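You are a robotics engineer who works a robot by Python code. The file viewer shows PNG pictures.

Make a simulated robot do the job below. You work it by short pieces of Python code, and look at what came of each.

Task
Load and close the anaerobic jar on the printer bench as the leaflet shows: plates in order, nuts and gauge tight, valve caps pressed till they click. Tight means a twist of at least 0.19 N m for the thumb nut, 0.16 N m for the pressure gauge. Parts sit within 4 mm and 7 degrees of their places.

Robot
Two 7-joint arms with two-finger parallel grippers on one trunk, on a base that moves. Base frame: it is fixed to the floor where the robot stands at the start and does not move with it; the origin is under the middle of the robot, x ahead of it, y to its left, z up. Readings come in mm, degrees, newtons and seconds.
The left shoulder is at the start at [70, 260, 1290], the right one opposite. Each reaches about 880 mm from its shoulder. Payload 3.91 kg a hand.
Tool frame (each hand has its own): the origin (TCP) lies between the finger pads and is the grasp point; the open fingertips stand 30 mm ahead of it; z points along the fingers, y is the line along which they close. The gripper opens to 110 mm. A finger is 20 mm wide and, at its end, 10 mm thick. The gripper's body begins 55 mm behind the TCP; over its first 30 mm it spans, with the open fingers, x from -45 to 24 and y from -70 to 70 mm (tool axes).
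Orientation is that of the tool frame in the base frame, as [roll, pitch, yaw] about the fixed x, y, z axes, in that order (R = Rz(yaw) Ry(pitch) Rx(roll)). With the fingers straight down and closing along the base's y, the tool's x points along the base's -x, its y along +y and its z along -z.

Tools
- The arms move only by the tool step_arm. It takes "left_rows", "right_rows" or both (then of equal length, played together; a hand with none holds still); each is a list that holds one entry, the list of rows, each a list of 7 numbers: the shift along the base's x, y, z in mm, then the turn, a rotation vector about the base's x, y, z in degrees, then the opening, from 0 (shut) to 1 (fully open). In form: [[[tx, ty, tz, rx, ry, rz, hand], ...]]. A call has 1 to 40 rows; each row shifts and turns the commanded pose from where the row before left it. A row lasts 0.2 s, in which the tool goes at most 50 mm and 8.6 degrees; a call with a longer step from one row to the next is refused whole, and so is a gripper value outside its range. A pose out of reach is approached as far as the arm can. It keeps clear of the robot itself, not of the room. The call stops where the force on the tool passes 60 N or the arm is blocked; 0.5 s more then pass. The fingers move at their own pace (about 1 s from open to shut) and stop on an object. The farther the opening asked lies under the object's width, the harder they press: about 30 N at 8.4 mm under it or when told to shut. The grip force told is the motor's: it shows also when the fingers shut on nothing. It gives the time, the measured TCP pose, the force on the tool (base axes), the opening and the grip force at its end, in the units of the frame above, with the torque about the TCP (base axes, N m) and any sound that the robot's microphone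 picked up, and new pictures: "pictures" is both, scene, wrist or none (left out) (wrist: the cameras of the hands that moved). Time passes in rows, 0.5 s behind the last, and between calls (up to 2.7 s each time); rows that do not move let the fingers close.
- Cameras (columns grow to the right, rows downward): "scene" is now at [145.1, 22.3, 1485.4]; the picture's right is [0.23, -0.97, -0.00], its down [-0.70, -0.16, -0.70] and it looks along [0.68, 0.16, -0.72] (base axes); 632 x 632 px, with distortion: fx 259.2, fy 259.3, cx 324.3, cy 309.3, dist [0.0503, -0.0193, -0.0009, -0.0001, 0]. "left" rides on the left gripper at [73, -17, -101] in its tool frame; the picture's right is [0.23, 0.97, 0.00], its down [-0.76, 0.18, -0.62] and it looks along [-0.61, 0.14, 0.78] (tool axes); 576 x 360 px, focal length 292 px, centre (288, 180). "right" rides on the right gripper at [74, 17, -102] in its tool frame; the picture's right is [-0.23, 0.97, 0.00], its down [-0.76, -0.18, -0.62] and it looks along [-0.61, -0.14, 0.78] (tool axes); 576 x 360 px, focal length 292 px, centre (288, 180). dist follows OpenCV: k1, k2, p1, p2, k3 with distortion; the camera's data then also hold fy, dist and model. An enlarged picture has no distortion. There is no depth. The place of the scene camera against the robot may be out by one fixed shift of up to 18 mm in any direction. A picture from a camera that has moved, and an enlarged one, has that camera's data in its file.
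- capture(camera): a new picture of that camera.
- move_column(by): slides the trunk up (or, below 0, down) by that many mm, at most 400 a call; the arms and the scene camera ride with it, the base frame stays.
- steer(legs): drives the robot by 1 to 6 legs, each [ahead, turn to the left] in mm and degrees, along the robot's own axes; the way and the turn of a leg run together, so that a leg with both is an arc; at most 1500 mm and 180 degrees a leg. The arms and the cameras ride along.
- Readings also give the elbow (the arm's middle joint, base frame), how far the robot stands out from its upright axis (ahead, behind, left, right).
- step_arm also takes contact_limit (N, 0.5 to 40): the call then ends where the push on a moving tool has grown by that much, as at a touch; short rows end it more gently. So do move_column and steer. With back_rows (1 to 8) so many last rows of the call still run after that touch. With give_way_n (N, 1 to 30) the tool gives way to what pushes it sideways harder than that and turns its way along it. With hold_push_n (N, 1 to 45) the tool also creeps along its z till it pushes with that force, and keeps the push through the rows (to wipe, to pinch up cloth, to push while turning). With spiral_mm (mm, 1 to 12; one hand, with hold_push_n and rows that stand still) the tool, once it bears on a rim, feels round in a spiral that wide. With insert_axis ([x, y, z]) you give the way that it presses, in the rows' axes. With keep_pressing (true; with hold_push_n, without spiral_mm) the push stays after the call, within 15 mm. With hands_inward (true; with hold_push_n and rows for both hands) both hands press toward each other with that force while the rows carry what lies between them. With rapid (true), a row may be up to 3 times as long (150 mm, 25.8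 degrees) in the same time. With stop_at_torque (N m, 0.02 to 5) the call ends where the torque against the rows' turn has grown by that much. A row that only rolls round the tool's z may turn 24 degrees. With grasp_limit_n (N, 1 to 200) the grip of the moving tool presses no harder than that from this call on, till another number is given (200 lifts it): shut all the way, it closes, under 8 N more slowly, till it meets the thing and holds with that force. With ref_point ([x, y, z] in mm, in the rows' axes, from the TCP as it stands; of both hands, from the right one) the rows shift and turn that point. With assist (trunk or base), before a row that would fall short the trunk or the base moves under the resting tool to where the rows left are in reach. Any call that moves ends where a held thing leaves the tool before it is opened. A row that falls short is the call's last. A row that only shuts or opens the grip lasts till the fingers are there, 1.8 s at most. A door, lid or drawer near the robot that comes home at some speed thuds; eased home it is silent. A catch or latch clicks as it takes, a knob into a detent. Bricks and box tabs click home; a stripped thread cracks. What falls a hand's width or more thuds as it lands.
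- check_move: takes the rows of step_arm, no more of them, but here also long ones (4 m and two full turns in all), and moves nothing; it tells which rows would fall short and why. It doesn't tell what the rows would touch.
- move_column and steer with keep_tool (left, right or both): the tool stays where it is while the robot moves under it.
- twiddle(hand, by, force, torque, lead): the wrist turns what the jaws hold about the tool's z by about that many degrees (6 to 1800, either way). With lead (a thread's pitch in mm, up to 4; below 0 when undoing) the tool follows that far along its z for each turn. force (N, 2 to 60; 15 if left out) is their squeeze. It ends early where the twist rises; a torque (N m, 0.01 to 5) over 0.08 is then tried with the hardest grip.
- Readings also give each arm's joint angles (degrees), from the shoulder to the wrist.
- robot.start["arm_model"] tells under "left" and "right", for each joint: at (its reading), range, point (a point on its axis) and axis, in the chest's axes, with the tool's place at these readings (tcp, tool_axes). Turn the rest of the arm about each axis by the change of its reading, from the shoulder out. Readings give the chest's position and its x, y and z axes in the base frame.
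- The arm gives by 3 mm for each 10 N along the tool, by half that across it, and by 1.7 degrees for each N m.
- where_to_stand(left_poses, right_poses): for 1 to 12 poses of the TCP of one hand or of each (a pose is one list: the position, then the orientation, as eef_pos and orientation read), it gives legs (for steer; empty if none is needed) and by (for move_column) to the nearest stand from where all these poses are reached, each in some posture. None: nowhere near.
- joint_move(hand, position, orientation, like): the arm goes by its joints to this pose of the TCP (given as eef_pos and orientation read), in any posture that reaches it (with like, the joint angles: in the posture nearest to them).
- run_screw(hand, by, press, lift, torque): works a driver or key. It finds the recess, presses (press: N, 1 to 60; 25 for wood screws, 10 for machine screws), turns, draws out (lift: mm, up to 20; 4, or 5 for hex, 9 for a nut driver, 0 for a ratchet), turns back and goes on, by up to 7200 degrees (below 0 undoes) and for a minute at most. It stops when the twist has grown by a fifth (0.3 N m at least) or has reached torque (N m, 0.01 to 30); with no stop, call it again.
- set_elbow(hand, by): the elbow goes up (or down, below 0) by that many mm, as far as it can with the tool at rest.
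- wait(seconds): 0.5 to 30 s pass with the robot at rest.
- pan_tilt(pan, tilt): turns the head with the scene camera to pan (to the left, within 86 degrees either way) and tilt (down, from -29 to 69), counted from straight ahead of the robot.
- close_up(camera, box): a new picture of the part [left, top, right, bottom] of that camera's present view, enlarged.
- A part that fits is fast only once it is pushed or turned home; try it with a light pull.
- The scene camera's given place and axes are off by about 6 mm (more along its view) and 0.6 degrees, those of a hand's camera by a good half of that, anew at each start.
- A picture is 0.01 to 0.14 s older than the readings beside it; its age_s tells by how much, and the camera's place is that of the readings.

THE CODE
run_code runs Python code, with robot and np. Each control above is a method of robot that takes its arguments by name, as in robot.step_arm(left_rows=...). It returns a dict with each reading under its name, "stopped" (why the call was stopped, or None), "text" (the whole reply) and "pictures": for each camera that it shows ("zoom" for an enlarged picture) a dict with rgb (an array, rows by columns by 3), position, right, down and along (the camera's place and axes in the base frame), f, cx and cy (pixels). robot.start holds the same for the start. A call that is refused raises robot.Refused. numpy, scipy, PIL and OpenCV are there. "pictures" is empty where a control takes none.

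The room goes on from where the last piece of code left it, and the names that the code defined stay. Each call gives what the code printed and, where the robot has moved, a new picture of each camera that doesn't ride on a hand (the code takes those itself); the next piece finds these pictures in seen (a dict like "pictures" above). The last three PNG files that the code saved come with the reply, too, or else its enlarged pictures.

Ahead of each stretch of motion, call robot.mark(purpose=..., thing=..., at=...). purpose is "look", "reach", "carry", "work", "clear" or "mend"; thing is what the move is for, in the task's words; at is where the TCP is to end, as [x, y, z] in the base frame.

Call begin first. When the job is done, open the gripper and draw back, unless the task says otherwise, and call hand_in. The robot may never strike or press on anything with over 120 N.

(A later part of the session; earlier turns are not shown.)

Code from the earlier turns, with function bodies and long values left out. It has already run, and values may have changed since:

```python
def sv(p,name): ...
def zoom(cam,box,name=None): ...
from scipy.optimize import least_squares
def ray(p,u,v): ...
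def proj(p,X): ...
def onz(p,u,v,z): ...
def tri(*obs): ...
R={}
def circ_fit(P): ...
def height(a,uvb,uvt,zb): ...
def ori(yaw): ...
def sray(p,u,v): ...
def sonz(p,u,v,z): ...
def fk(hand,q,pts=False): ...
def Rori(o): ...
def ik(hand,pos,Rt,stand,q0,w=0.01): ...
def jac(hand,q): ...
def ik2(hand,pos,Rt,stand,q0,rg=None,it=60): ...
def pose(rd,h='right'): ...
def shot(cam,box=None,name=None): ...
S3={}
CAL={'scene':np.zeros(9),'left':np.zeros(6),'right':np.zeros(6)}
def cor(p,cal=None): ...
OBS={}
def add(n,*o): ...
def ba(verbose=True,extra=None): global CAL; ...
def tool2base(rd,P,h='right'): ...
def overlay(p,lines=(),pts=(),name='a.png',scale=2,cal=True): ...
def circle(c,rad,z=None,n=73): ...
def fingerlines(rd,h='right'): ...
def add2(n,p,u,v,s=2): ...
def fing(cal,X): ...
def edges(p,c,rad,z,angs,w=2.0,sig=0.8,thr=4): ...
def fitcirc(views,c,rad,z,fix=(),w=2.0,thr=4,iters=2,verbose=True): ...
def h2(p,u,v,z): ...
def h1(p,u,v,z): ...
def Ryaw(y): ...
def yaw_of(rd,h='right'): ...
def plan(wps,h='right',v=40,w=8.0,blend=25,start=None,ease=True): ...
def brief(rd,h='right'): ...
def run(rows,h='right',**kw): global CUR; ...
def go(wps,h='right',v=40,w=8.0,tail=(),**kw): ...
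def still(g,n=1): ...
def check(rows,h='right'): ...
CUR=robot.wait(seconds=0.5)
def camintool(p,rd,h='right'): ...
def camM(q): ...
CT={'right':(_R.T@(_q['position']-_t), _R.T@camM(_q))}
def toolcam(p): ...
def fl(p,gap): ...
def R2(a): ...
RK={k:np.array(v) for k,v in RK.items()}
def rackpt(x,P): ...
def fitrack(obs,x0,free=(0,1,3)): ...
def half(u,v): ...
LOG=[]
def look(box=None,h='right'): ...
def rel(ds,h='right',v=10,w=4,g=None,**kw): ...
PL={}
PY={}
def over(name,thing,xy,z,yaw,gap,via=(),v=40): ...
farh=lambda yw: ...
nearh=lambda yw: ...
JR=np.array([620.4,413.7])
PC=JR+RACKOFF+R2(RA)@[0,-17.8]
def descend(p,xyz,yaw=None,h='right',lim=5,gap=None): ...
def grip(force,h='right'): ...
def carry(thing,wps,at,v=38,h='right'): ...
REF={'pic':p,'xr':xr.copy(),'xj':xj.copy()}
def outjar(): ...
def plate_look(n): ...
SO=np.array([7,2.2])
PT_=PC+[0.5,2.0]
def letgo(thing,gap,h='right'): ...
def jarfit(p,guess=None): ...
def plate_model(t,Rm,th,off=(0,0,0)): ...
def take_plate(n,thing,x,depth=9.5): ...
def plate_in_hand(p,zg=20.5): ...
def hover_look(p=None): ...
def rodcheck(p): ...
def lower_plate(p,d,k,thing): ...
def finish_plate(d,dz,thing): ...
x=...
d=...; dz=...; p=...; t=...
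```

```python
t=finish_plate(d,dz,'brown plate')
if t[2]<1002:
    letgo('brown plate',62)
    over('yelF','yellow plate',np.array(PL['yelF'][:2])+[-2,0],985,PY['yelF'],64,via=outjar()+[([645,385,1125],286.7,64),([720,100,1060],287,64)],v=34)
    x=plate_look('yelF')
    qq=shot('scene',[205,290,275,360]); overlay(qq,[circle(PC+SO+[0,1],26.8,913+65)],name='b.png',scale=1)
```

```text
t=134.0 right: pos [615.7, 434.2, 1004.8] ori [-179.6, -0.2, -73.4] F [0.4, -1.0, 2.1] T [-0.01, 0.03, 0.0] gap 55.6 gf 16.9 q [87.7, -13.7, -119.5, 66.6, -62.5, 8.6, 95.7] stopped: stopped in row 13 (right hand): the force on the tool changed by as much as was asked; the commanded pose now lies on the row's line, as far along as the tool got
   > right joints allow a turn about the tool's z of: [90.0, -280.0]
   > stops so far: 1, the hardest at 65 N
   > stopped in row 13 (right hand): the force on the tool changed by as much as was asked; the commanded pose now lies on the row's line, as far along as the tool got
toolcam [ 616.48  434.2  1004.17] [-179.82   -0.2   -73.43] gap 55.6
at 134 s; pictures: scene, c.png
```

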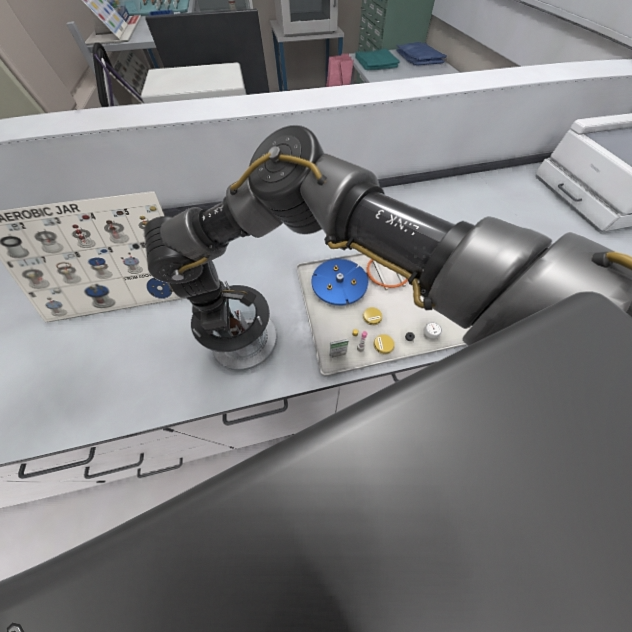

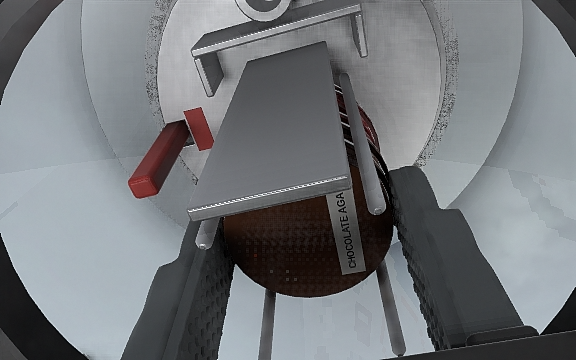

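```python
q=shot('right',[280,25,400,135]); t,Rm=toolcam(q)
pp=shot('right',[120,0,440,240])
xr3=fitrack([(pp,RK['r1'],(204,245)),(pp,RK['r4'],(377,210)),(pp,RK['hnear'],(190,215)),(pp,RK['hfar'],(349,182)),(pp,RK['r3'],(401,353))],[621,416,914,196.6],free=(0,1,2,3))
c=rackpt(xr3,[0,-17.8,0])[0]; print(c,t)
a=np.radians(np.linspace(200,290,30))
overlay(q,[np.c_[c[0]+27.8*np.cos(a),c[1]+27.8*np.sin(a),np.full(30,c[2]+14*k)] for k in range(5)],name='a.png')
sv(q,'b.png')
plate_in_hand(pp)
```

```text
rack [620.82 418.57 914.05 197.2 ] res [-0.5  0.3  0.2 -0.4  0.4  1.   0.2 -0.6 -0.8 -0.1]
[615.56 435.57 914.05] [ 616.48  434.2  1004.17]
in hand (tool) [-0.71 -0.29 18.87] 59 4
at 134 s; pictures: a.png, b.png
```

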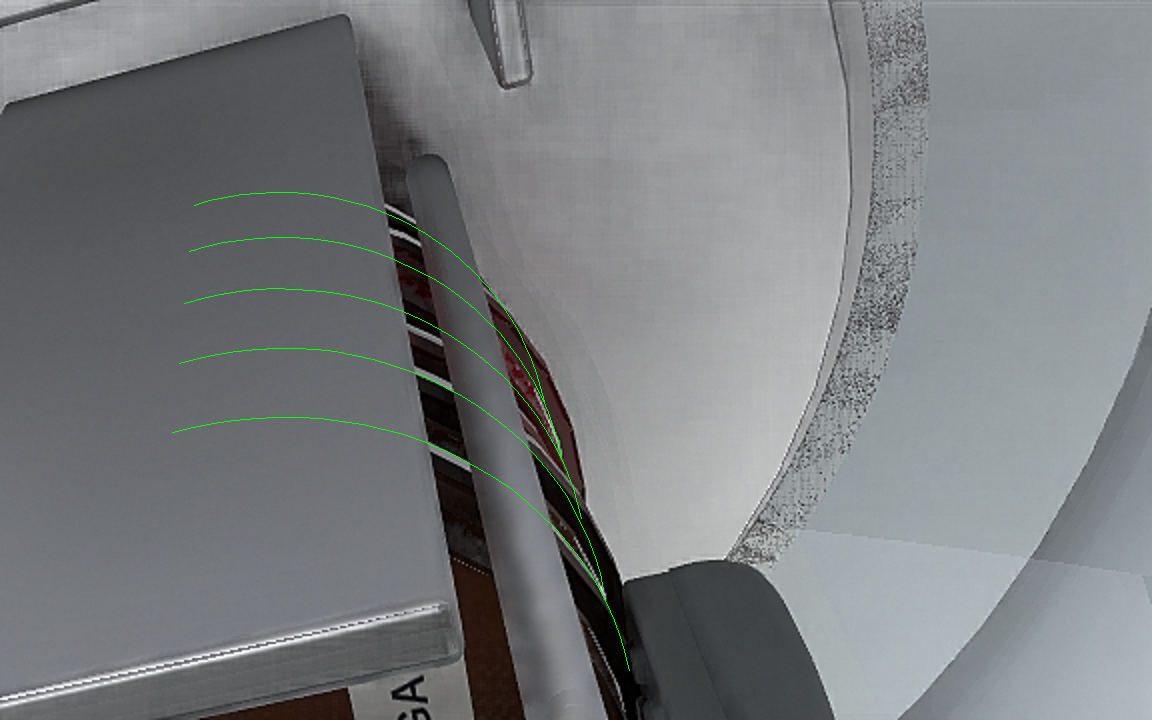

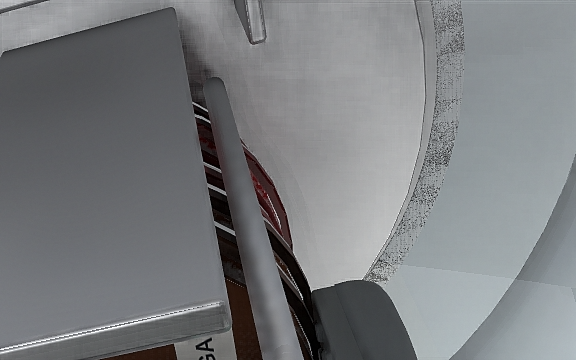

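```python
qq=shot('scene',[368,328,400,360])
x=fitcirc([(qq,np.r_[-110:80:3])],PL['yelN'],26.8,915,fix=('z',),w=3,thr=1.5)
overlay(qq,[circle(x,x[2],915),circle(x,27.9,900.5)],name='a.png',scale=2)
```

```text
circle [632.28  21.25  26.76 915.  ] n [64] med 0.06
at 134 s; pictures: a.png
```

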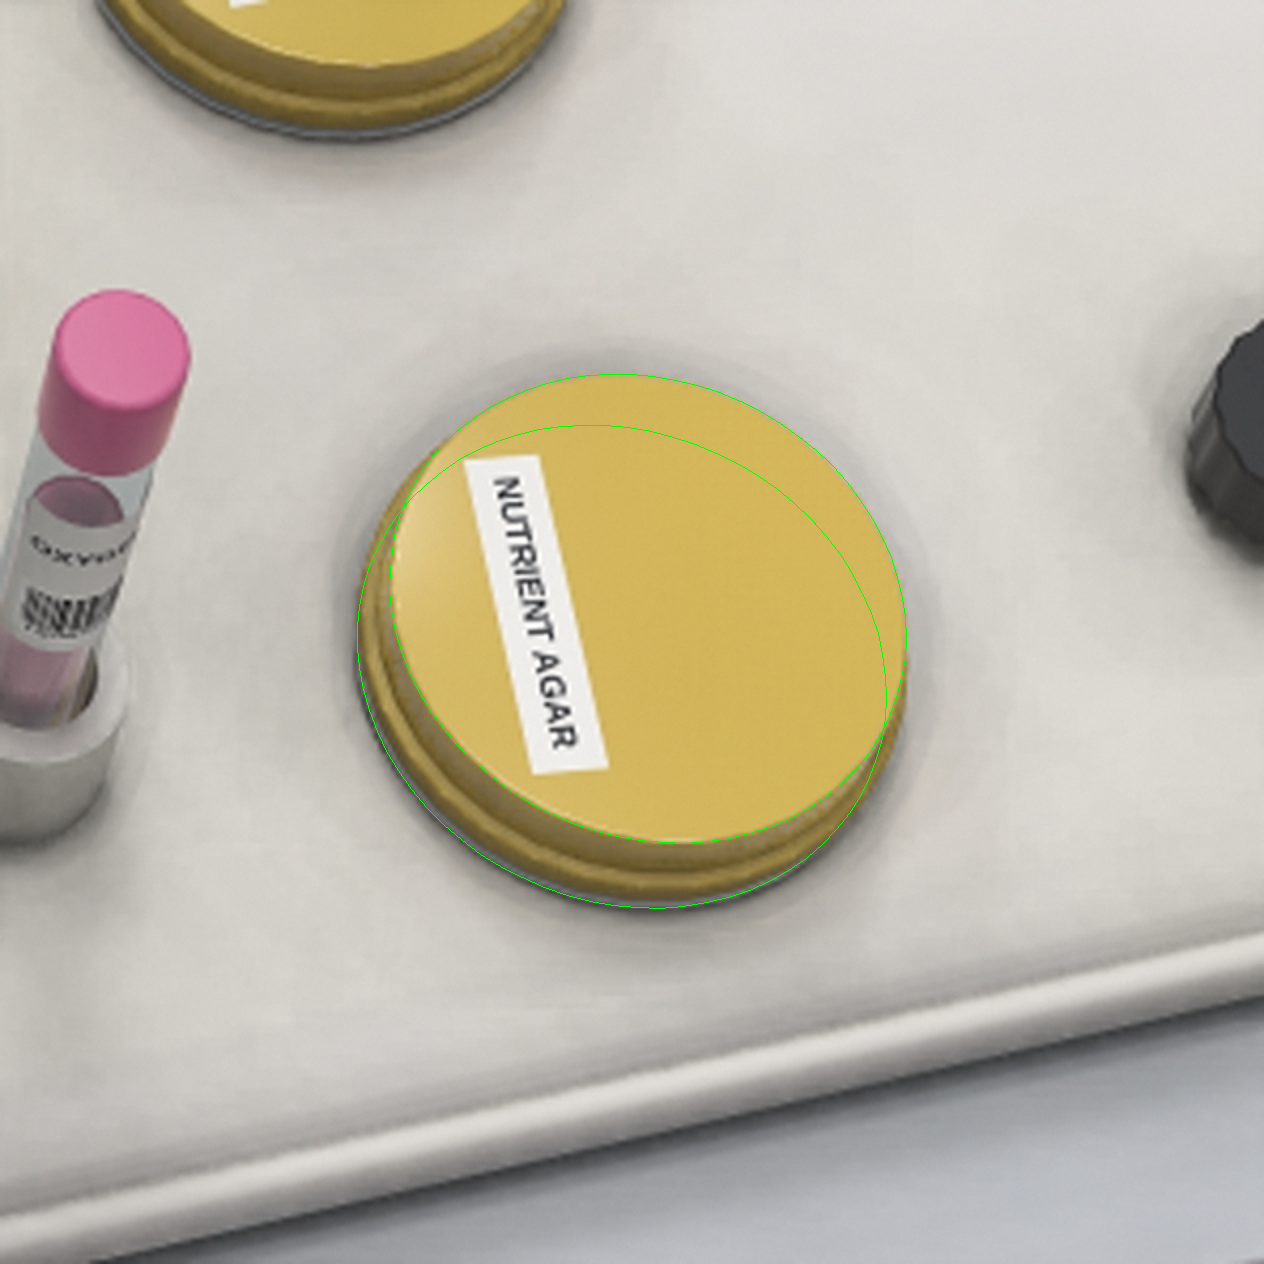

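```python
letgo('brown plate',62)
over('yelF','yellow plate',np.array(PL['yelF'][:2])+[-2,0],985,PY['yelF'],64,via=outjar()+[([645,385,1125],286.7,64),([720,100,1060],287,64)],v=34)
x=plate_look('yelF')
qq=shot('scene',[205,290,275,360]); overlay(qq,[circle(PC+SO+[0,1],26.8,912+72.5)],name='b.png',scale=1)
```

```text
t=134.8 right: pos [617.4, 433.2, 1004.2] ori [-179.5, -0.2, -73.4] F [0.2, -0.7, 0.3] T [0.01, -0.01, 0.0] gap 61.7 gf 0.1 q [87.7, -13.6, -119.5, 66.7, -62.5, 8.5, 95.7] stopped: None
   > right joints allow a turn about the tool's z of: [90.0, -280.0]
   > stops so far: 1, the hardest at 65 N
t=138.9 right: pos [718.7, 48.1, 985.3] ori [-179.9, 0.1, -73.2] F [0.6, -0.1, 0.0] T [-0.02, 0.0, 0.0] gap 63.8 gf 0.0 q [89.0, 46.9, -124.9, 114.4, -56.9, -14.7, 75.6] stopped: None
   > right joints allow a turn about the tool's z of: [100.0, -250.0]
   > stops so far: 1, the hardest at 65 N
toolcam [717.46  48.4  985.79] [179.98   0.17 -73.21] gap 63.8
circle [717.83  51.86  26.8  915.  ] n [57] med 0.08
circle [717.97  50.33  26.8  917.24] n [57] med 0.05
at 139 s; pictures: scene, a.png, b.png
```

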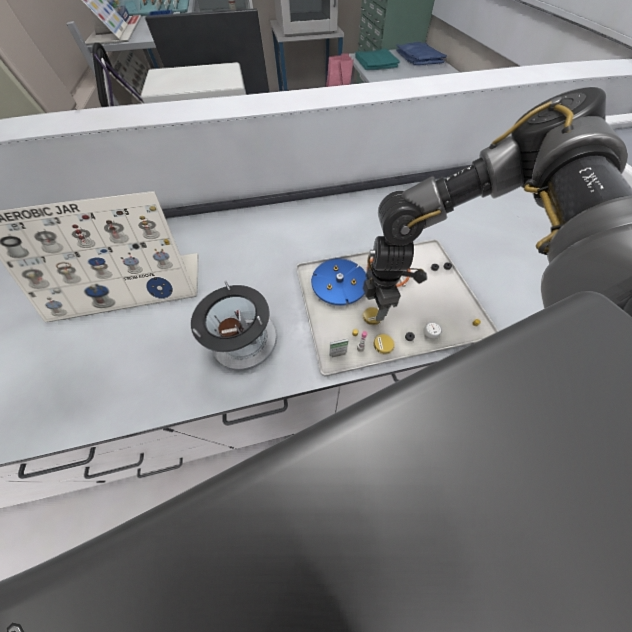

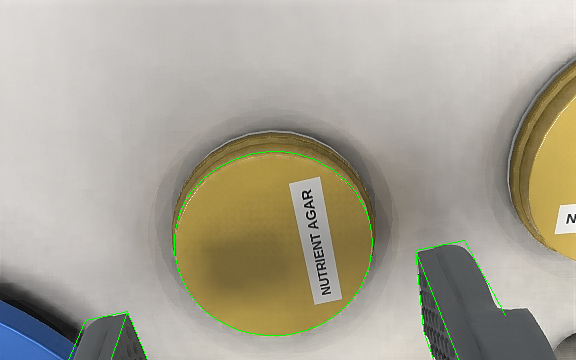

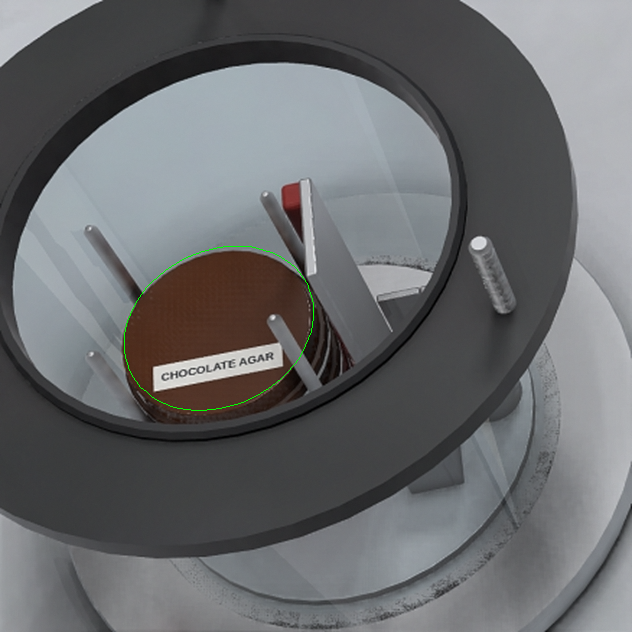

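```python
def lower_plate(p,d,k,thing):
    t,Rm=toolcam(p); inh=Rm.T@(np.r_[plate_in_hand(p)[[0,1,3]]]-t); d=d+[-0.3,-0.6]
    zc=914+14.5*k+p['hang']; zt=zc-5
    robot.mark(purpose='carry',thing=thing,at=[t[0]+d[0],t[1]+d[1],zc])
    z1=1016+p['hang']+9+p['dz']
    rel([(d[0],d[1],z1-t[2])],v=12)
    q=look([60,0,540,300]); t,Rm=toolcam(q); xr,xl=rodcheck(q); c=t+Rm@inh
    d=rackpt(xr,[0,-17.8,0])[0][:2]-c[:2]; print('second shift',d,'expect touch at',zc)
    overlay(q,[circle(xl,60,xl[3]),circle(c,26.8)],pts=rackpt(xr,[RK[k_] for k_ in('r1','r4','hfar','hnear')]),name='c.png',scale=1)
    return q,d,zt+xl[3]-1039.3-t[2]
if take_plate('yelF','yellow plate',x,8.5):
    t=toolcam(shot('right'))[0]
    if carry('yellow plate',[(t+[0,0,45],None,None),([712,150,1080],286.8,None),([650,350,1130],286.7,None),([*PT_,1125],286.7,None),([*PT_,1095],286.7,None)],[*PT_,1019],v=36):
        p,d=hover_look()
        if np.abs(d).max()<6:
            q,d,dz=lower_plate(p,d,5,'yellow plate'); print(dz)
```

```text
t=141.4 right: pos [717.7, 52.6, 937.1] ori [-179.9, 0.0, -73.2] F [0.6, -0.7, -0.7] T [-0.01, 0.01, -0.01] gap 63.8 gf 0.1 q [81.0, 45.2, -122.3, 108.0, -54.2, -17.4, 71.3] stopped: None
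   > right joints allow a turn about the tool's z of: [100.0, -250.0]
   > stops so far: 1, the hardest at 65 N
t=142.4 right: pos [717.7, 53.4, 936.4] ori [-179.9, 0.0, -73.2] F [-0.4, 0.0, 0.7] T [0.0, 0.01, -0.02] gap 55.5 gf 17.2 q [81.0, 45.3, -122.3, 107.9, -54.2, -17.3, 71.1] stopped: None
   > right joints allow a turn about the tool's z of: [100.0, -250.0]
   > stops so far: 1, the hardest at 65 N
t=146.1 right: pos [616.0, 433.0, 1096.0] ori [180.0, 0.0, -73.1] F [-0.6, 0.2, 0.0] T [0.01, 0.02, 0.0] gap 55.5 gf 17.5 q [97.3, -11.0, -113.0, 74.5, -68.4, 13.2, 98.9] stopped: None
   > right joints allow a turn about the tool's z of: [80.0, -290.0]
   > stops so far: 1, the hardest at 65 N
toolcam [ 616.46  433.32 1095.46] [179.82  -0.12 -73.22] gap 55.5
flange [ 620.07  414.96   91.7  1036.41] lip [ 619.89  415.47   60.   1038.87]
in hand (tool) [ 2.66  0.19 20.84] 60 45
shift [-0.93  3.29] TCP over flange 59.1161837322702
in hand (tool) [ 2.66  0.19 20.84] 60 45
t=147.6 right: pos [613.9, 437.6, 1059.2] ori [-180.0, -0.1, -73.2] F [-0.3, -0.4, 0.4] T [-0.01, 0.01, -0.04] gap 55.5 gf 16.8 q [93.1, -12.6, -115.2, 70.7, -66.5, 11.1, 97.3] stopped: None
   > right joints allow a turn about the tool's z of: [80.0, -290.0]
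   > stops so far: 1, the hardest at 65 N
toolcam [ 613.45  438.5  1057.83] [179.82  -0.07 -73.16] gap 55.5
circle [ 619.93  416.96   60.   1039.18] n [53] med 0.07
second shift [ 2.12 -0.27] expect touch at 1020.3301313084291
-42.61716492809046
at 148 s; pictures: scene, a.png, c.png
```

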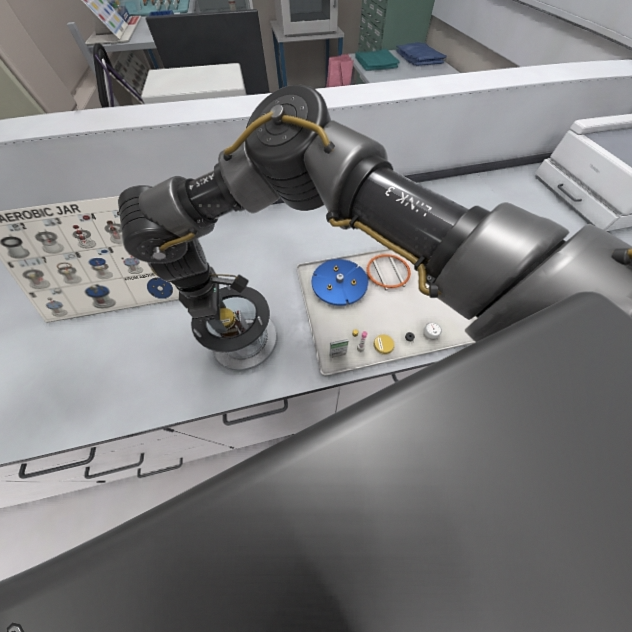

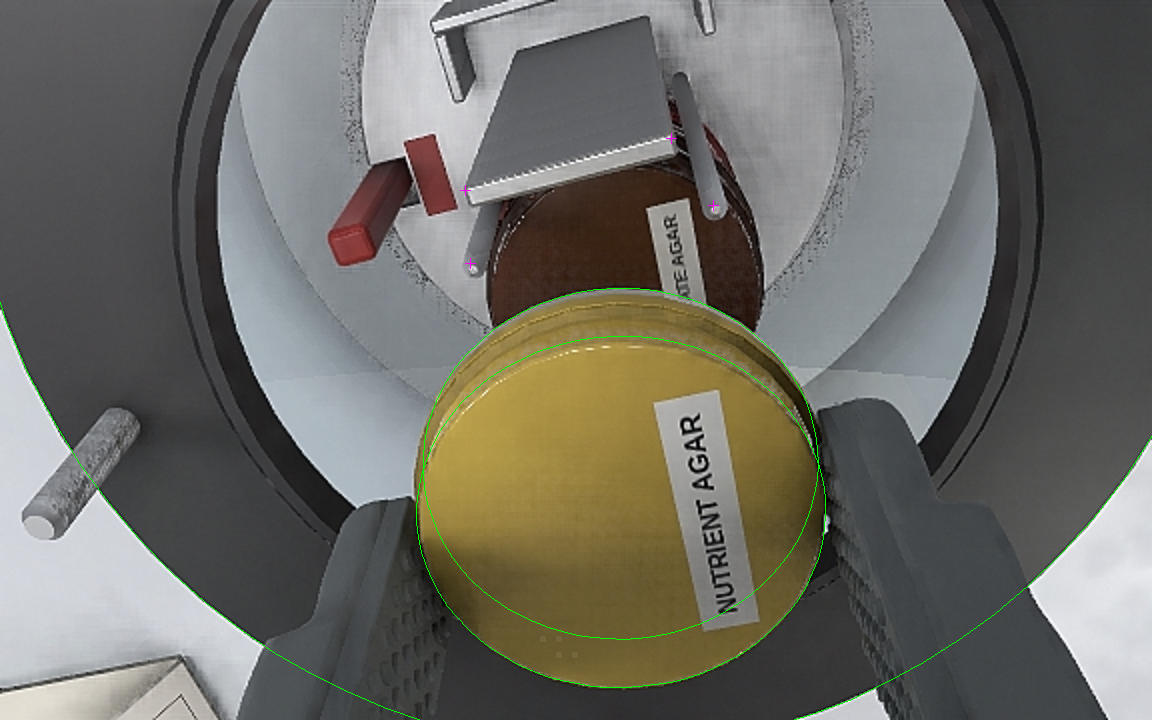

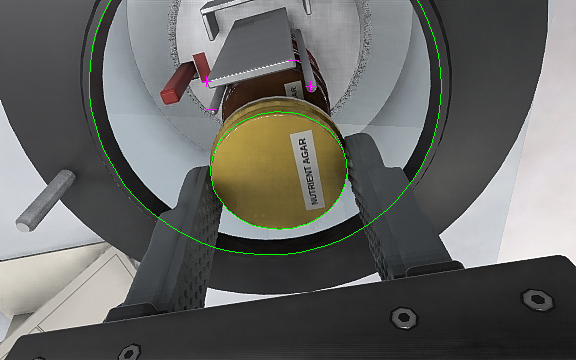

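```python
t=finish_plate(d,dz,'yellow plate')
if t[2]<1024:
    letgo('yellow plate',62)
    over('yelN','yellow plate',np.array(PL['yelN'][:2])+[-3,-1],1035,PY['yelN'],63,via=outjar()+[([640,380,1125],275,63),([640,60,1085],200,63)],v=34)
    x=plate_look('yelN')
    qq=shot('scene',[205,290,275,360]); overlay(qq,[circle(PC+SO+[0,1],26.8,912+87)],name='b.png',scale=1)
    sv(shot('right'),'c.png')
```

```text
t=150.3 right: pos [616.6, 436.2, 1021.7] ori [179.9, -0.1, -73.2] F [-0.6, 0.2, 0.8] T [-0.01, -0.02, 0.02] gap 55.5 gf 17.3 q [88.9, -13.3, -117.3, 67.1, -64.5, 9.2, 95.0] stopped: stopped in row 11 (right hand): the force on the tool changed by as much as was asked; the commanded pose now lies on the row's line, as far along as the tool got
   > right joints allow a turn about the tool's z of: [90.0, -290.0]
   > stops so far: 1, the hardest at 65 N
   > stopped in row 11 (right hand): the force on the tool changed by as much as was asked; the commanded pose now lies on the row's line, as far along as the tool got
toolcam [ 617.3   437.06 1021.78] [179.86  -0.11 -73.21] gap 55.5
t=151.3 right: pos [616.2, 435.7, 1021.3] ori [-179.9, -0.1, -73.2] F [0.4, -1.2, -0.8] T [-0.01, -0.01, 0.01] gap 62.5 gf 0.1 q [88.8, -13.2, -117.4, 67.2, -64.5, 9.0, 95.1] stopped: None
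   > right joints allow a turn about the tool's z of: [90.0, -290.0]
   > stops so far: 1, the hardest at 65 N
right hand would fall short: row 13, 14, 15, 16, 17, 18 (row 13: joint 5, 7 at its end (1 is at the shoulder); short by 33.0 mm and 8.0 degrees; another posture of the arm reaches the last pose; with assist the robot looks for a place from which the rows are in reach)
toolcam [ 617.09  435.92 1021.82] [179.99  -0.12 -73.25] gap 62.5
Traceback (most recent call last):
  File "code66", line 6, in <module>
    x=plate_look('yelN')
  File "code47", line 7, in plate_look
    x=fitcirc([(p,farh(PY[n]))],PL[n],26.8,915,fix=('z','r'),w=6,iters=3)
  File "code24", line 25, in fitcirc
    s=least_squares(f,x[free],loss='cauchy',f_scale=0.25); x[free]=s.x
  File "code24", line 24, in f
    return np.concatenate(r)
           ~~~~~~~~~~~~~~^^^
ValueError: need at least one array to concatenate
at 151 s; pictures: scene, c.png
```

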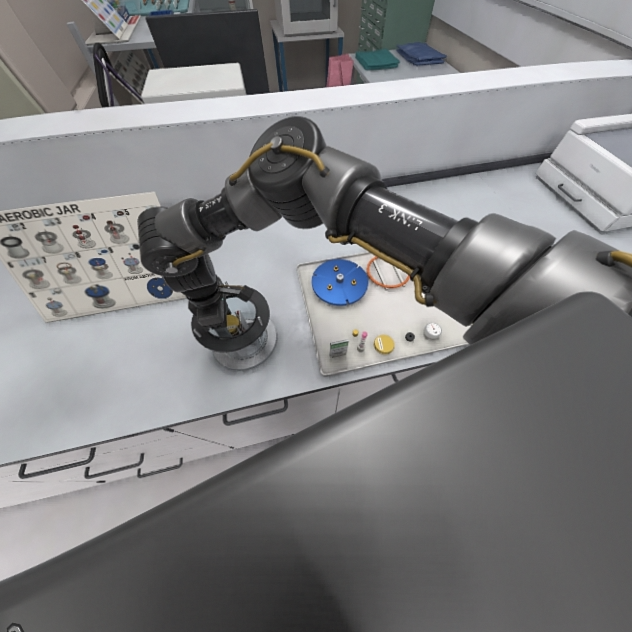

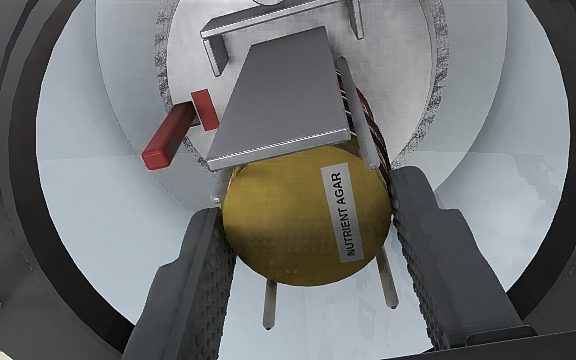

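```python
PY['yelN']=368.3
ok=over('yelN','yellow plate',np.array(PL['yelN'][:2])+[-3,-1],1035,PY['yelN'],63,via=outjar()+[([640,380,1125],298,63),([640,60,1085],362,63)],v=34)
if ok:
    x=plate_look('yelN')
    qq=shot('scene',[205,290,275,360]); overlay(qq,[circle(PC+SO+[0,1],26.8,912+87)],name='b.png',scale=1)
    R['yelN_full']=shot('right',None,'c.png')
```

```text
t=155.4 right: pos [627.5, 19.9, 1032.7] ori [-179.9, 0.1, 8.0] F [0.0, -1.2, 0.3] T [-0.01, -0.02, 0.02] gap 62.5 gf 0.0 q [91.3, 49.5, -124.3, 137.5, -65.4, -23.2, 13.8] stopped: None
   > right joints allow a turn about the tool's z of: [160.0, -180.0]
   > stops so far: 1, the hardest at 65 N
toolcam [ 629.63   17.26 1033.05] [179.83   0.02   7.94] gap 62.5
circle [630.07  19.22  26.8  915.  ] n [57] med 0.06
circle [630.18  19.21  26.8  915.22] n [57] med 0.06
at 155 s; pictures: scene, a.png, b.png, c.png
```

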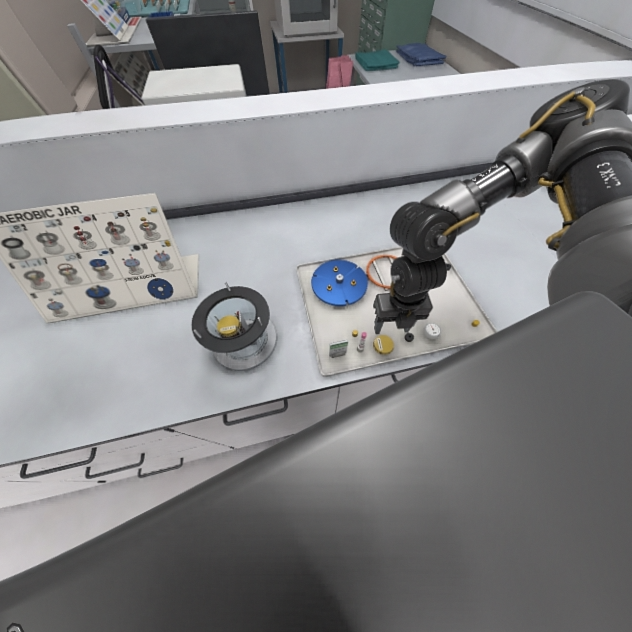

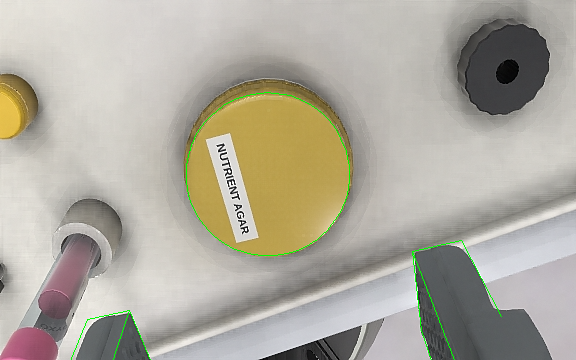

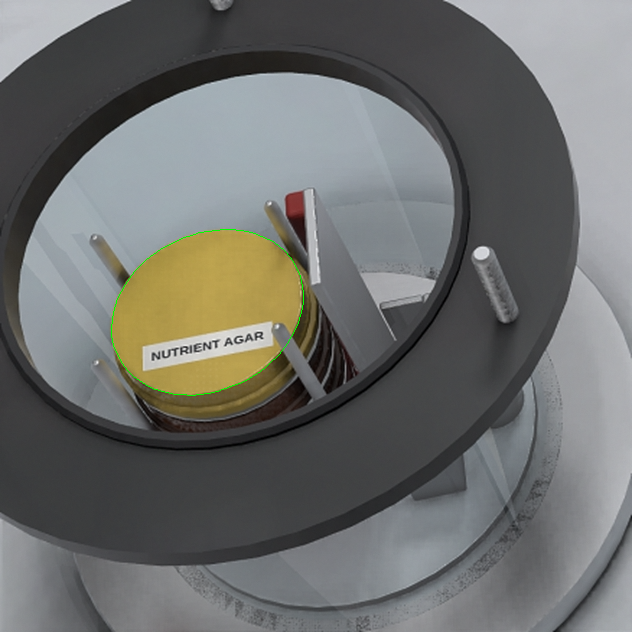

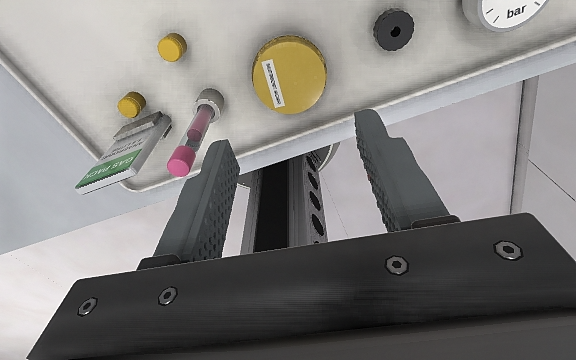

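```python
R['tp1']=shot('right',[65,80,257,200]); R['nutC1']=shot('right',[350,0,446,60]); R['caps1']=shot('right',[85,15,245,125])
if take_plate('yelN','yellow plate',x,7.5):
    R['tp2']=shot('right')
    t=toolcam(shot('right'))[0]
    if carry('yellow plate',[(t+[0,0,20],None,None),(t+[2,-2,105],None,None),([660,150,1095],405,None),([640,350,1130],458,None),([*PT_,1125],466.7,None),([*PT_,1095],466.7,None)],[*PT_,1036],v=30):
        p=look([90,0,470,240]); sv(p,'a.png')
```

```text
t=159.7 right: pos [630.3, 23.7, 939.6] ori [179.9, 0.1, 8.5] F [-0.3, -1.0, 0.3] T [-0.01, -0.01, 0.03] gap 62.5 gf 0.1 q [76.2, 47.5, -123.8, 123.5, -55.8, -30.9, -0.1] stopped: None
   > right joints allow a turn about the tool's z of: [170.0, -170.0]
   > stops so far: 1, the hardest at 65 N
t=160.7 right: pos [628.4, 23.2, 940.8] ori [179.9, 0.1, 8.5] F [-0.6, -0.5, -0.1] T [0.03, 0.01, -0.01] gap 55.0 gf 17.2 q [76.3, 47.6, -123.7, 123.6, -55.9, -30.8, -0.1] stopped: None
   > right joints allow a turn about the tool's z of: [170.0, -170.0]
   > stops so far: 1, the hardest at 65 N
t=165.4 right: pos [615.3, 434.2, 1093.6] ori [-179.5, -0.5, 106.9] F [-0.5, -0.4, -0.1] T [-0.02, 0.02, 0.05] gap 55.0 gf 17.9 q [98.7, -11.2, -115.5, 75.4, -65.1, 15.2, -79.6] stopped: None
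   > right joints allow a turn about the tool's z of: [260.0, -110.0]
   > stops so far: 1, the hardest at 65 N
toolcam [ 618.53  432.9  1095.1 ] [-179.74   -0.27  106.78] gap 55.0
at 165 s; pictures: scene, a.png
```

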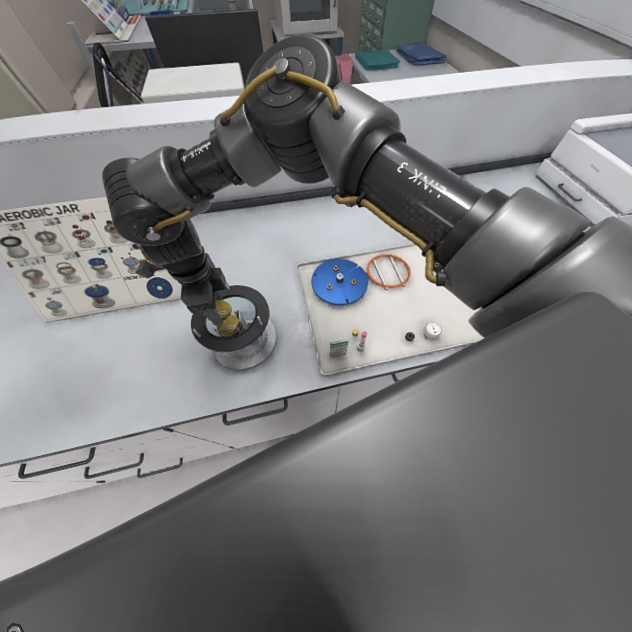

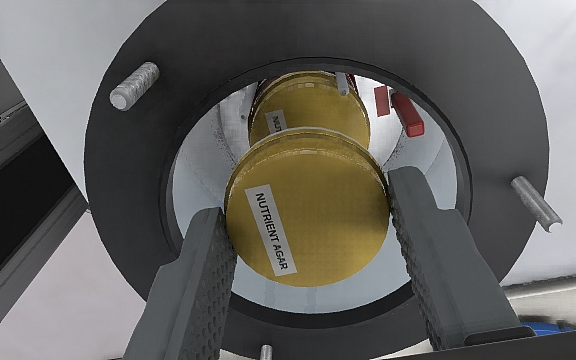

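```python
R['flip']=p; t,Rm=toolcam(p)
xj=fitcirc([(p,np.r_[0:360:2])],JR+[0,2],91.7,1036.7,fix=('r','z'),w=5,iters=3)
xj=fitcirc([(p,np.r_[0:360:2])],xj,91.7,1036.7,fix=('r',),w=2)
xp=plate_in_hand(p,22)
xr=np.r_[xj[:2]+REF['xr'][:2]-REF['xj'][:2],xj[3]-123.7,196.6]
d=rackpt(xr,[0,-17.8,0])[0][:2]-xp[:2]; print(d)
q=shot('right',[200,30,392,150])
overlay(q,[circle(xp,26.8,xp[3]),circle(xj,60,xj[3]+2.6),circle(rackpt(xr,[0,-17.8,87])[0],26.8)],pts=rackpt(xr,[RK[k] for k in('r2','r3')]),name='a.png')
```

```text
circle [ 622.42  412.84   91.7  1036.7 ] n [97] med 0.36
circle [ 622.28  412.75   91.7  1037.48] n [100] med 0.11
in hand (tool) [-0.57 -0.56 24.64] 60 38
[ 0.33 -0.79]
at 165 s; pictures: a.png
```

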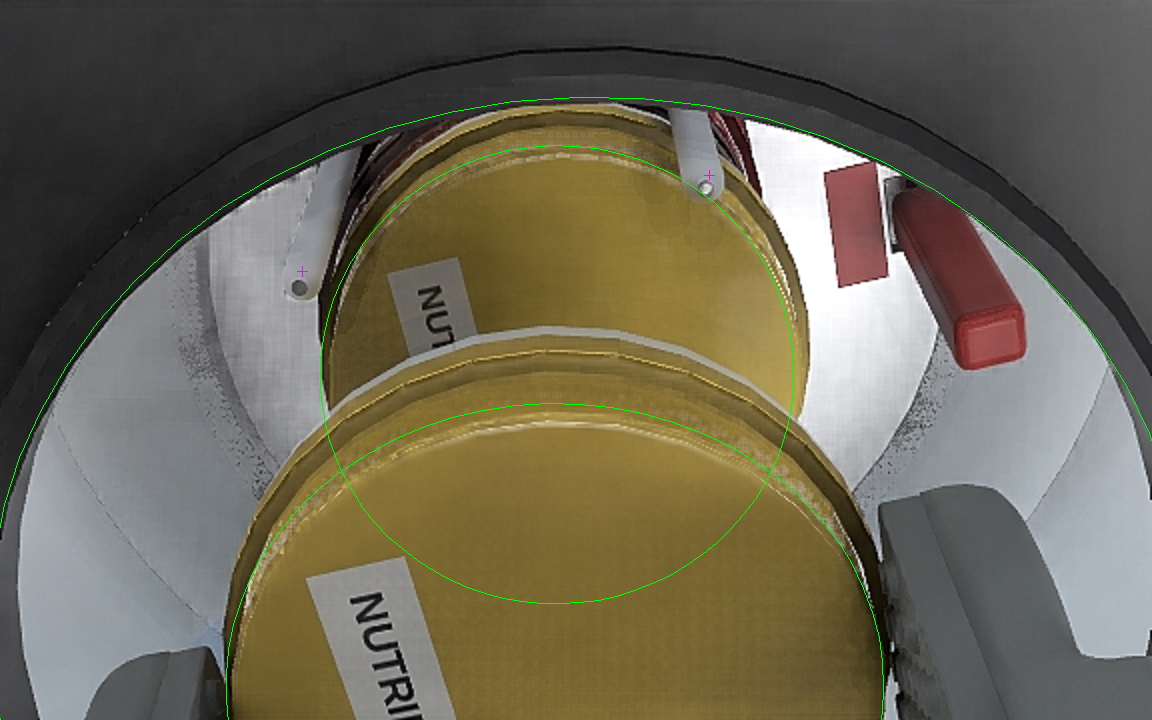

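```python
print(np.mean(LOG,0),np.std(LOG,0),len(LOG))
robot.mark(purpose='carry',thing='yellow plate',at=[618.5,431.5,1039])
rel([(0.3,-1.6,-20),(0.3,-1.6,-62)],v=5,contact_limit=3.5)
p=look([90,0,470,240]); sv(p,'a.png'); plate_in_hand(p,24)
qq=shot('scene',[205,290,275,360],'b.png')
```

```text
[-0.16  0.38  0.03 -0.13 -0.04  0.07] [0.95 1.16 0.69 0.07 0.09 0.08] 31
t=168.7 right: pos [616.1, 432.4, 1039.3] ori [-179.5, -0.3, 106.8] F [-0.6, -0.8, 1.5] T [0.0, 0.01, 0.03] gap 55.0 gf 17.6 q [92.7, -12.4, -119.0, 71.6, -62.0, 11.8, -81.3] stopped: stopped in row 14 (right hand): the force on the tool changed by as much as was asked; the commanded pose now lies on the row's line, as far along as the tool got
   > right joints allow a turn about the tool's z of: [260.0, -110.0]
   > stops so far: 1, the hardest at 65 N
   > stopped in row 14 (right hand): the force on the tool changed by as much as was asked; the commanded pose now lies on the row's line, as far along as the tool got
toolcam [ 618.51  431.72 1039.27] [-179.76   -0.29  106.52] gap 55.0
in hand (tool) [-0.34 -0.48 24.19] 57 26
at 169 s; pictures: scene, a.png, b.png
```

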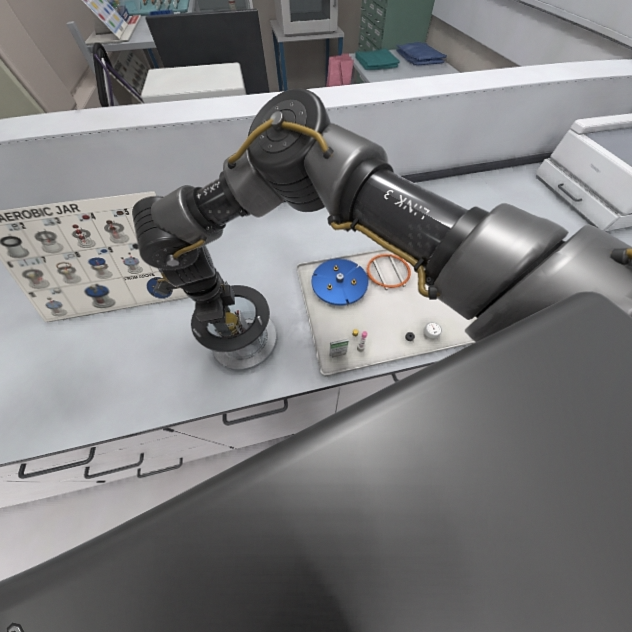

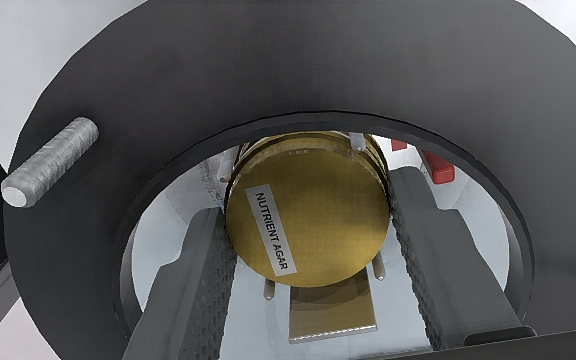

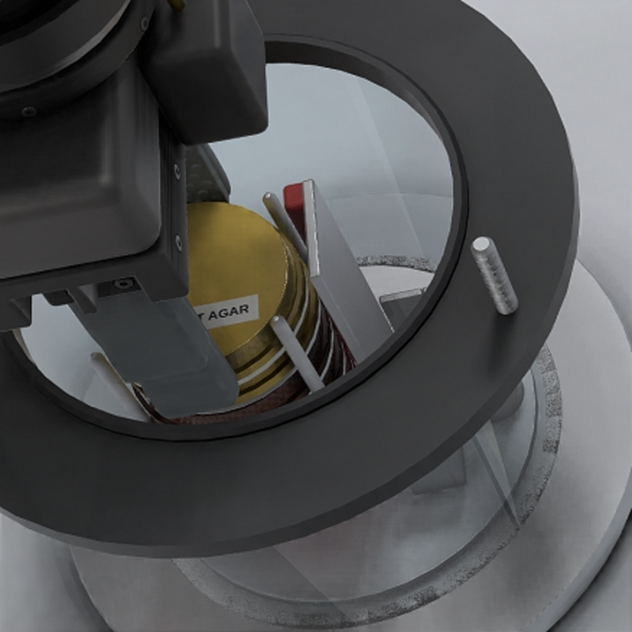

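```python
letgo('yellow plate',62)
dl=np.array([1.1,-0.1,-1.8]); c,M=CT['right']
CAL['right']=CAL['right'].copy(); CAL['right'][:3]+=M.T@dl
CT['right']=(c+dl+[-0.1,0.3,0],M)
for nm in ['j1','j3','pl1','flip']:
    pp=R[nm]; xx=fitcirc([(pp,np.r_[0:360:2] if nm in('pl1','flip') else np.r_[50:110:2,128:150:2,170:215:2,262:345:2])],[621.2,414.4],91.7,1038.5,fix=('r',),w=3,iters=3)
JR=np.array([621.2,414.4]); ZF=1038.6
sv(R['tp1'],'a.png'); S3['tp']=shot('scene',[325,320,375,365],'b.png'); sv(R['tp2'],'c.png')
```

```text
t=169.5 right: pos [616.6, 432.1, 1038.9] ori [-179.6, 0.0, 106.7] F [0.1, -0.1, -0.6] T [0.0, 0.0, -0.03] gap 61.8 gf 0.1 q [92.7, -12.8, -119.3, 71.0, -62.3, 12.3, -81.6] stopped: None
   > right joints allow a turn about the tool's z of: [260.0, -110.0]
   > stops so far: 1, the hardest at 65 N
circle [ 621.24  414.64   91.7  1038.9 ] n [67] med 0.1
circle [ 621.04  413.34   91.7  1038.2 ] n [67] med 0.06
circle [ 620.59  414.09   91.7  1038.48] n [33] med 0.04
circle [ 621.86  413.77   91.7  1039.29] n [100] med 0.1
at 169 s; pictures: scene, a.png, b.png, c.png
```

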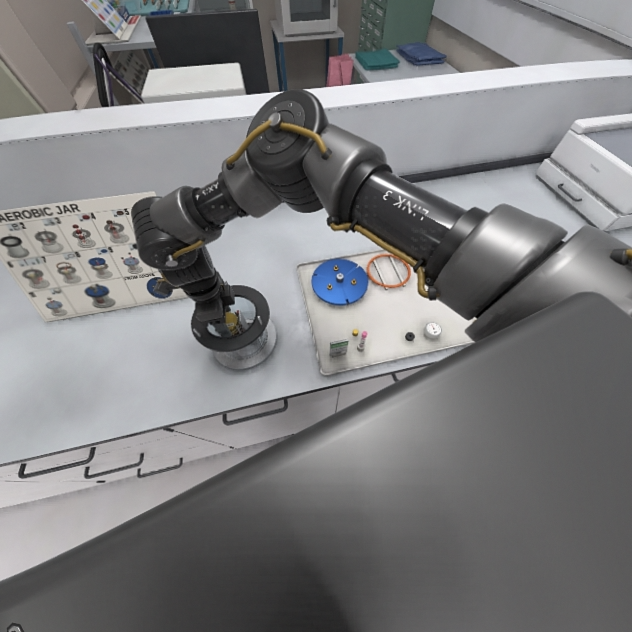

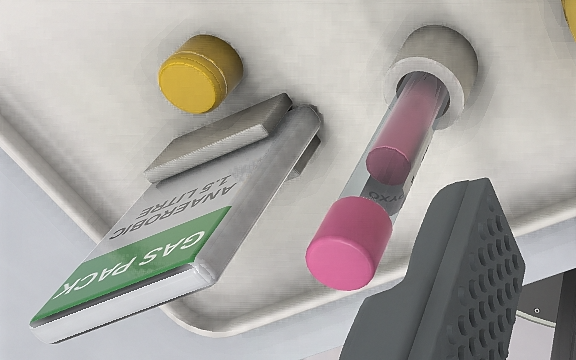

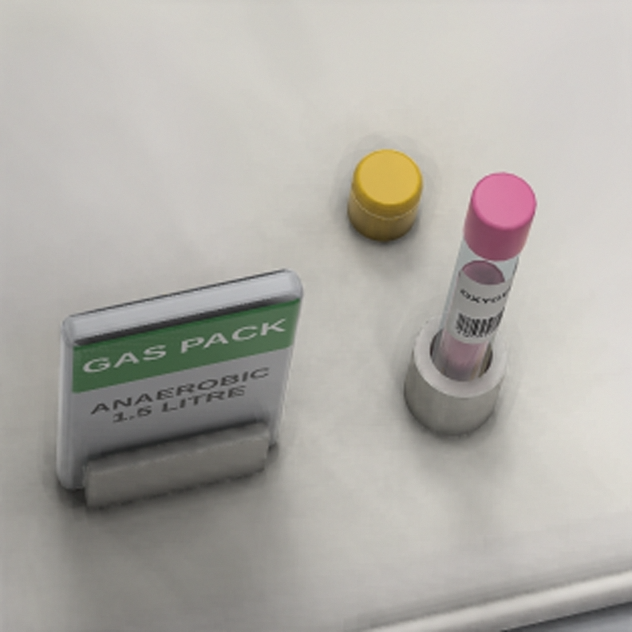

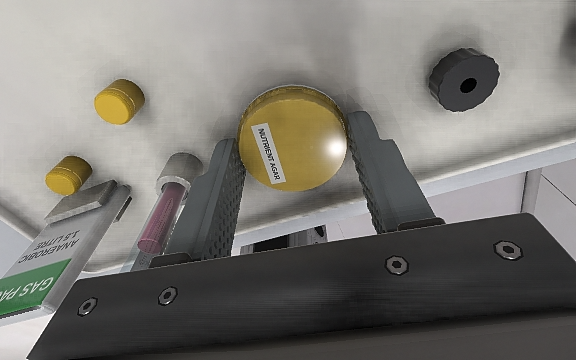

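```python
ref=[]
for n,pic in [('red1',S3['front2']),('red2',S3['front2']),('red3',S3['oring']),('brownL',S3['front']),('brownM',S3['front']),('yelF',S3['front']),('yelN',S3['front'])]:
    xx=fitcirc([(R[n],farh(PY[n]))],PL[n],26.8,917.3,fix=('r','z'),w=6,iters=3,verbose=False)
    xx=fitcirc([(R[n],farh(PY[n]))],xx,26.8,917.3,fix=('r',),w=1.2)
    ref.append((pic,proj(cor(pic),[PL[n][0],PL[n][1],915])[0],np.array([xx[0],xx[1],917.4])))
for k,a in [('sfar',16.6),('sright',256.6),('sleft',136.6)]:
    for p_,u,v in OBS[k]:
        if p_ is S3['jar']: ref+= [(p_,np.array([u,v]),np.r_[JR+R2(a)@[81.2,0],ZF+30.3])]*2
ref.append((S3['jar'],np.array([337,218]),np.r_[JR+R2(16.6)@[55.8,0],ZF-71]))
x0=CAL['scene'].copy()
def f(y):
    cal=dict(CAL); cal['scene']=np.r_[y,x0[6:]]; r=[(y-x0[:6])/[10,10,10,1,1,1]]
    for pic,uv,X in ref:
        q=cor(pic,cal); dist=(X-q['position'])@q['along']; r.append((proj(q,X)[0]-uv)*dist/q['f'])
    return np.concatenate(r)
s=least_squares(f,x0[:6]); print(s.x,np.round(s.fun[6:].reshape(-1,2),1).tolist())
CAL_OLD=x0; CAL['scene']=np.r_[s.x,x0[6:]]
print('tube top',tri((cor(R['tp1']),338,263),(cor(S3['tp']),504,203)))
print('stand top',tri((cor(R['tp1']),424,92),(cor(S3['tp']),462,352)))
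print('pack ends',tri((cor(R['tp1']),37,334),(cor(S3['tp']),68,328)),tri((cor(R['tp1']),206,276),(cor(S3['tp']),295,281)))
print('caps',tri((cor(R['caps1']),309,119),(cor(S3['tp']),387,178)))
```

```text
circle [ 676.65 -194.73   26.8   917.76] n [57] med 0.08
circle [788.56 -72.98  26.8  917.03] n [57] med 0.05
circle [ 973.79 -116.48   26.8   917.56] n [57] med 0.06
circle [678.21 182.51  26.8  915.93] n [57] med 0.04
circle [739.54 -18.06  26.8  918.19] n [57] med 0.05
circle [718.4   49.29  26.8  919.07] n [57] med 0.05
circle [631.26  19.48  26.8  917.03] n [57] med 0.06
[-0.81  2.74 -5.42  0.16  0.12  0.32] [[1.2, 0.7], [-1.5, -0.3], [0.1, -0.4], [0.0, 0.3], [0.1, 0.1], [-0.5, 0.7], [-0.0, -1.3], [0.3, -0.3], [0.3, -0.3], [0.2, 0.4], [0.2, 0.4], [-0.2, -0.1], [-0.2, -0.1], [-0.1, 0.2]]
tube top (array([615.05,  84.93, 996.49]), [0.3, 0.3])
stand top (array([615.95,  84.47, 923.34]), [0.3, 0.3])
pack ends (array([590.09, 169.91, 979.39]), [0.3, 0.3]) (array([603.  , 124.41, 979.6 ]), [0.3, 0.3])
caps (array([659.64,  99.58, 917.88]), [0.7, 0.7])
at 169 s; pictures: none, as the robot has not moved
```

```python
TB=np.array([615.0,85.0]); vdir=R2(106.7)@[1,0]
t=toolcam(shot('right'))[0]
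over('tube','indicator tube',TB+4.5*vdir,1055,466.7,30,via=[(t+[0,0,20],None,None),([t[0],t[1],1110],None,None),([622,375,1125],466.7,50),([615,130,1085],466.7,30)],v=34)
p=look([200,30,392,150]); R['tube']=p
x=fitcirc([(p,np.r_[286.7-88:286.7+88:4])],TB,7,996.5,fix=('z',),w=4,iters=3)
overlay(p,fl(p,CUR['right_finger_gap'])+[circle(x,x[2],996.5)],name='a.png')
qq=shot('scene',[205,290,275,360],'b.png')
```

```text
t=172.9 right: pos [609.6, 92.5, 1053.4] ori [179.9, -0.2, 106.9] F [-0.3, -0.8, 0.2] T [-0.02, 0.0, -0.03] gap 30.4 gf 0.0 q [95.6, 34.5, -122.6, 138.1, -65.7, -18.3, -69.4] stopped: None
   > right joints allow a turn about the tool's z of: [240.0, -100.0]
   > stops so far: 1, the hardest at 65 N
toolcam [ 613.19   90.53 1055.33] [179.74  -0.36 106.83] gap 30.4
circle [616.21  82.81   6.48 996.5 ] n [44] med 0.03
at 173 s; pictures: scene, a.png, b.png
```

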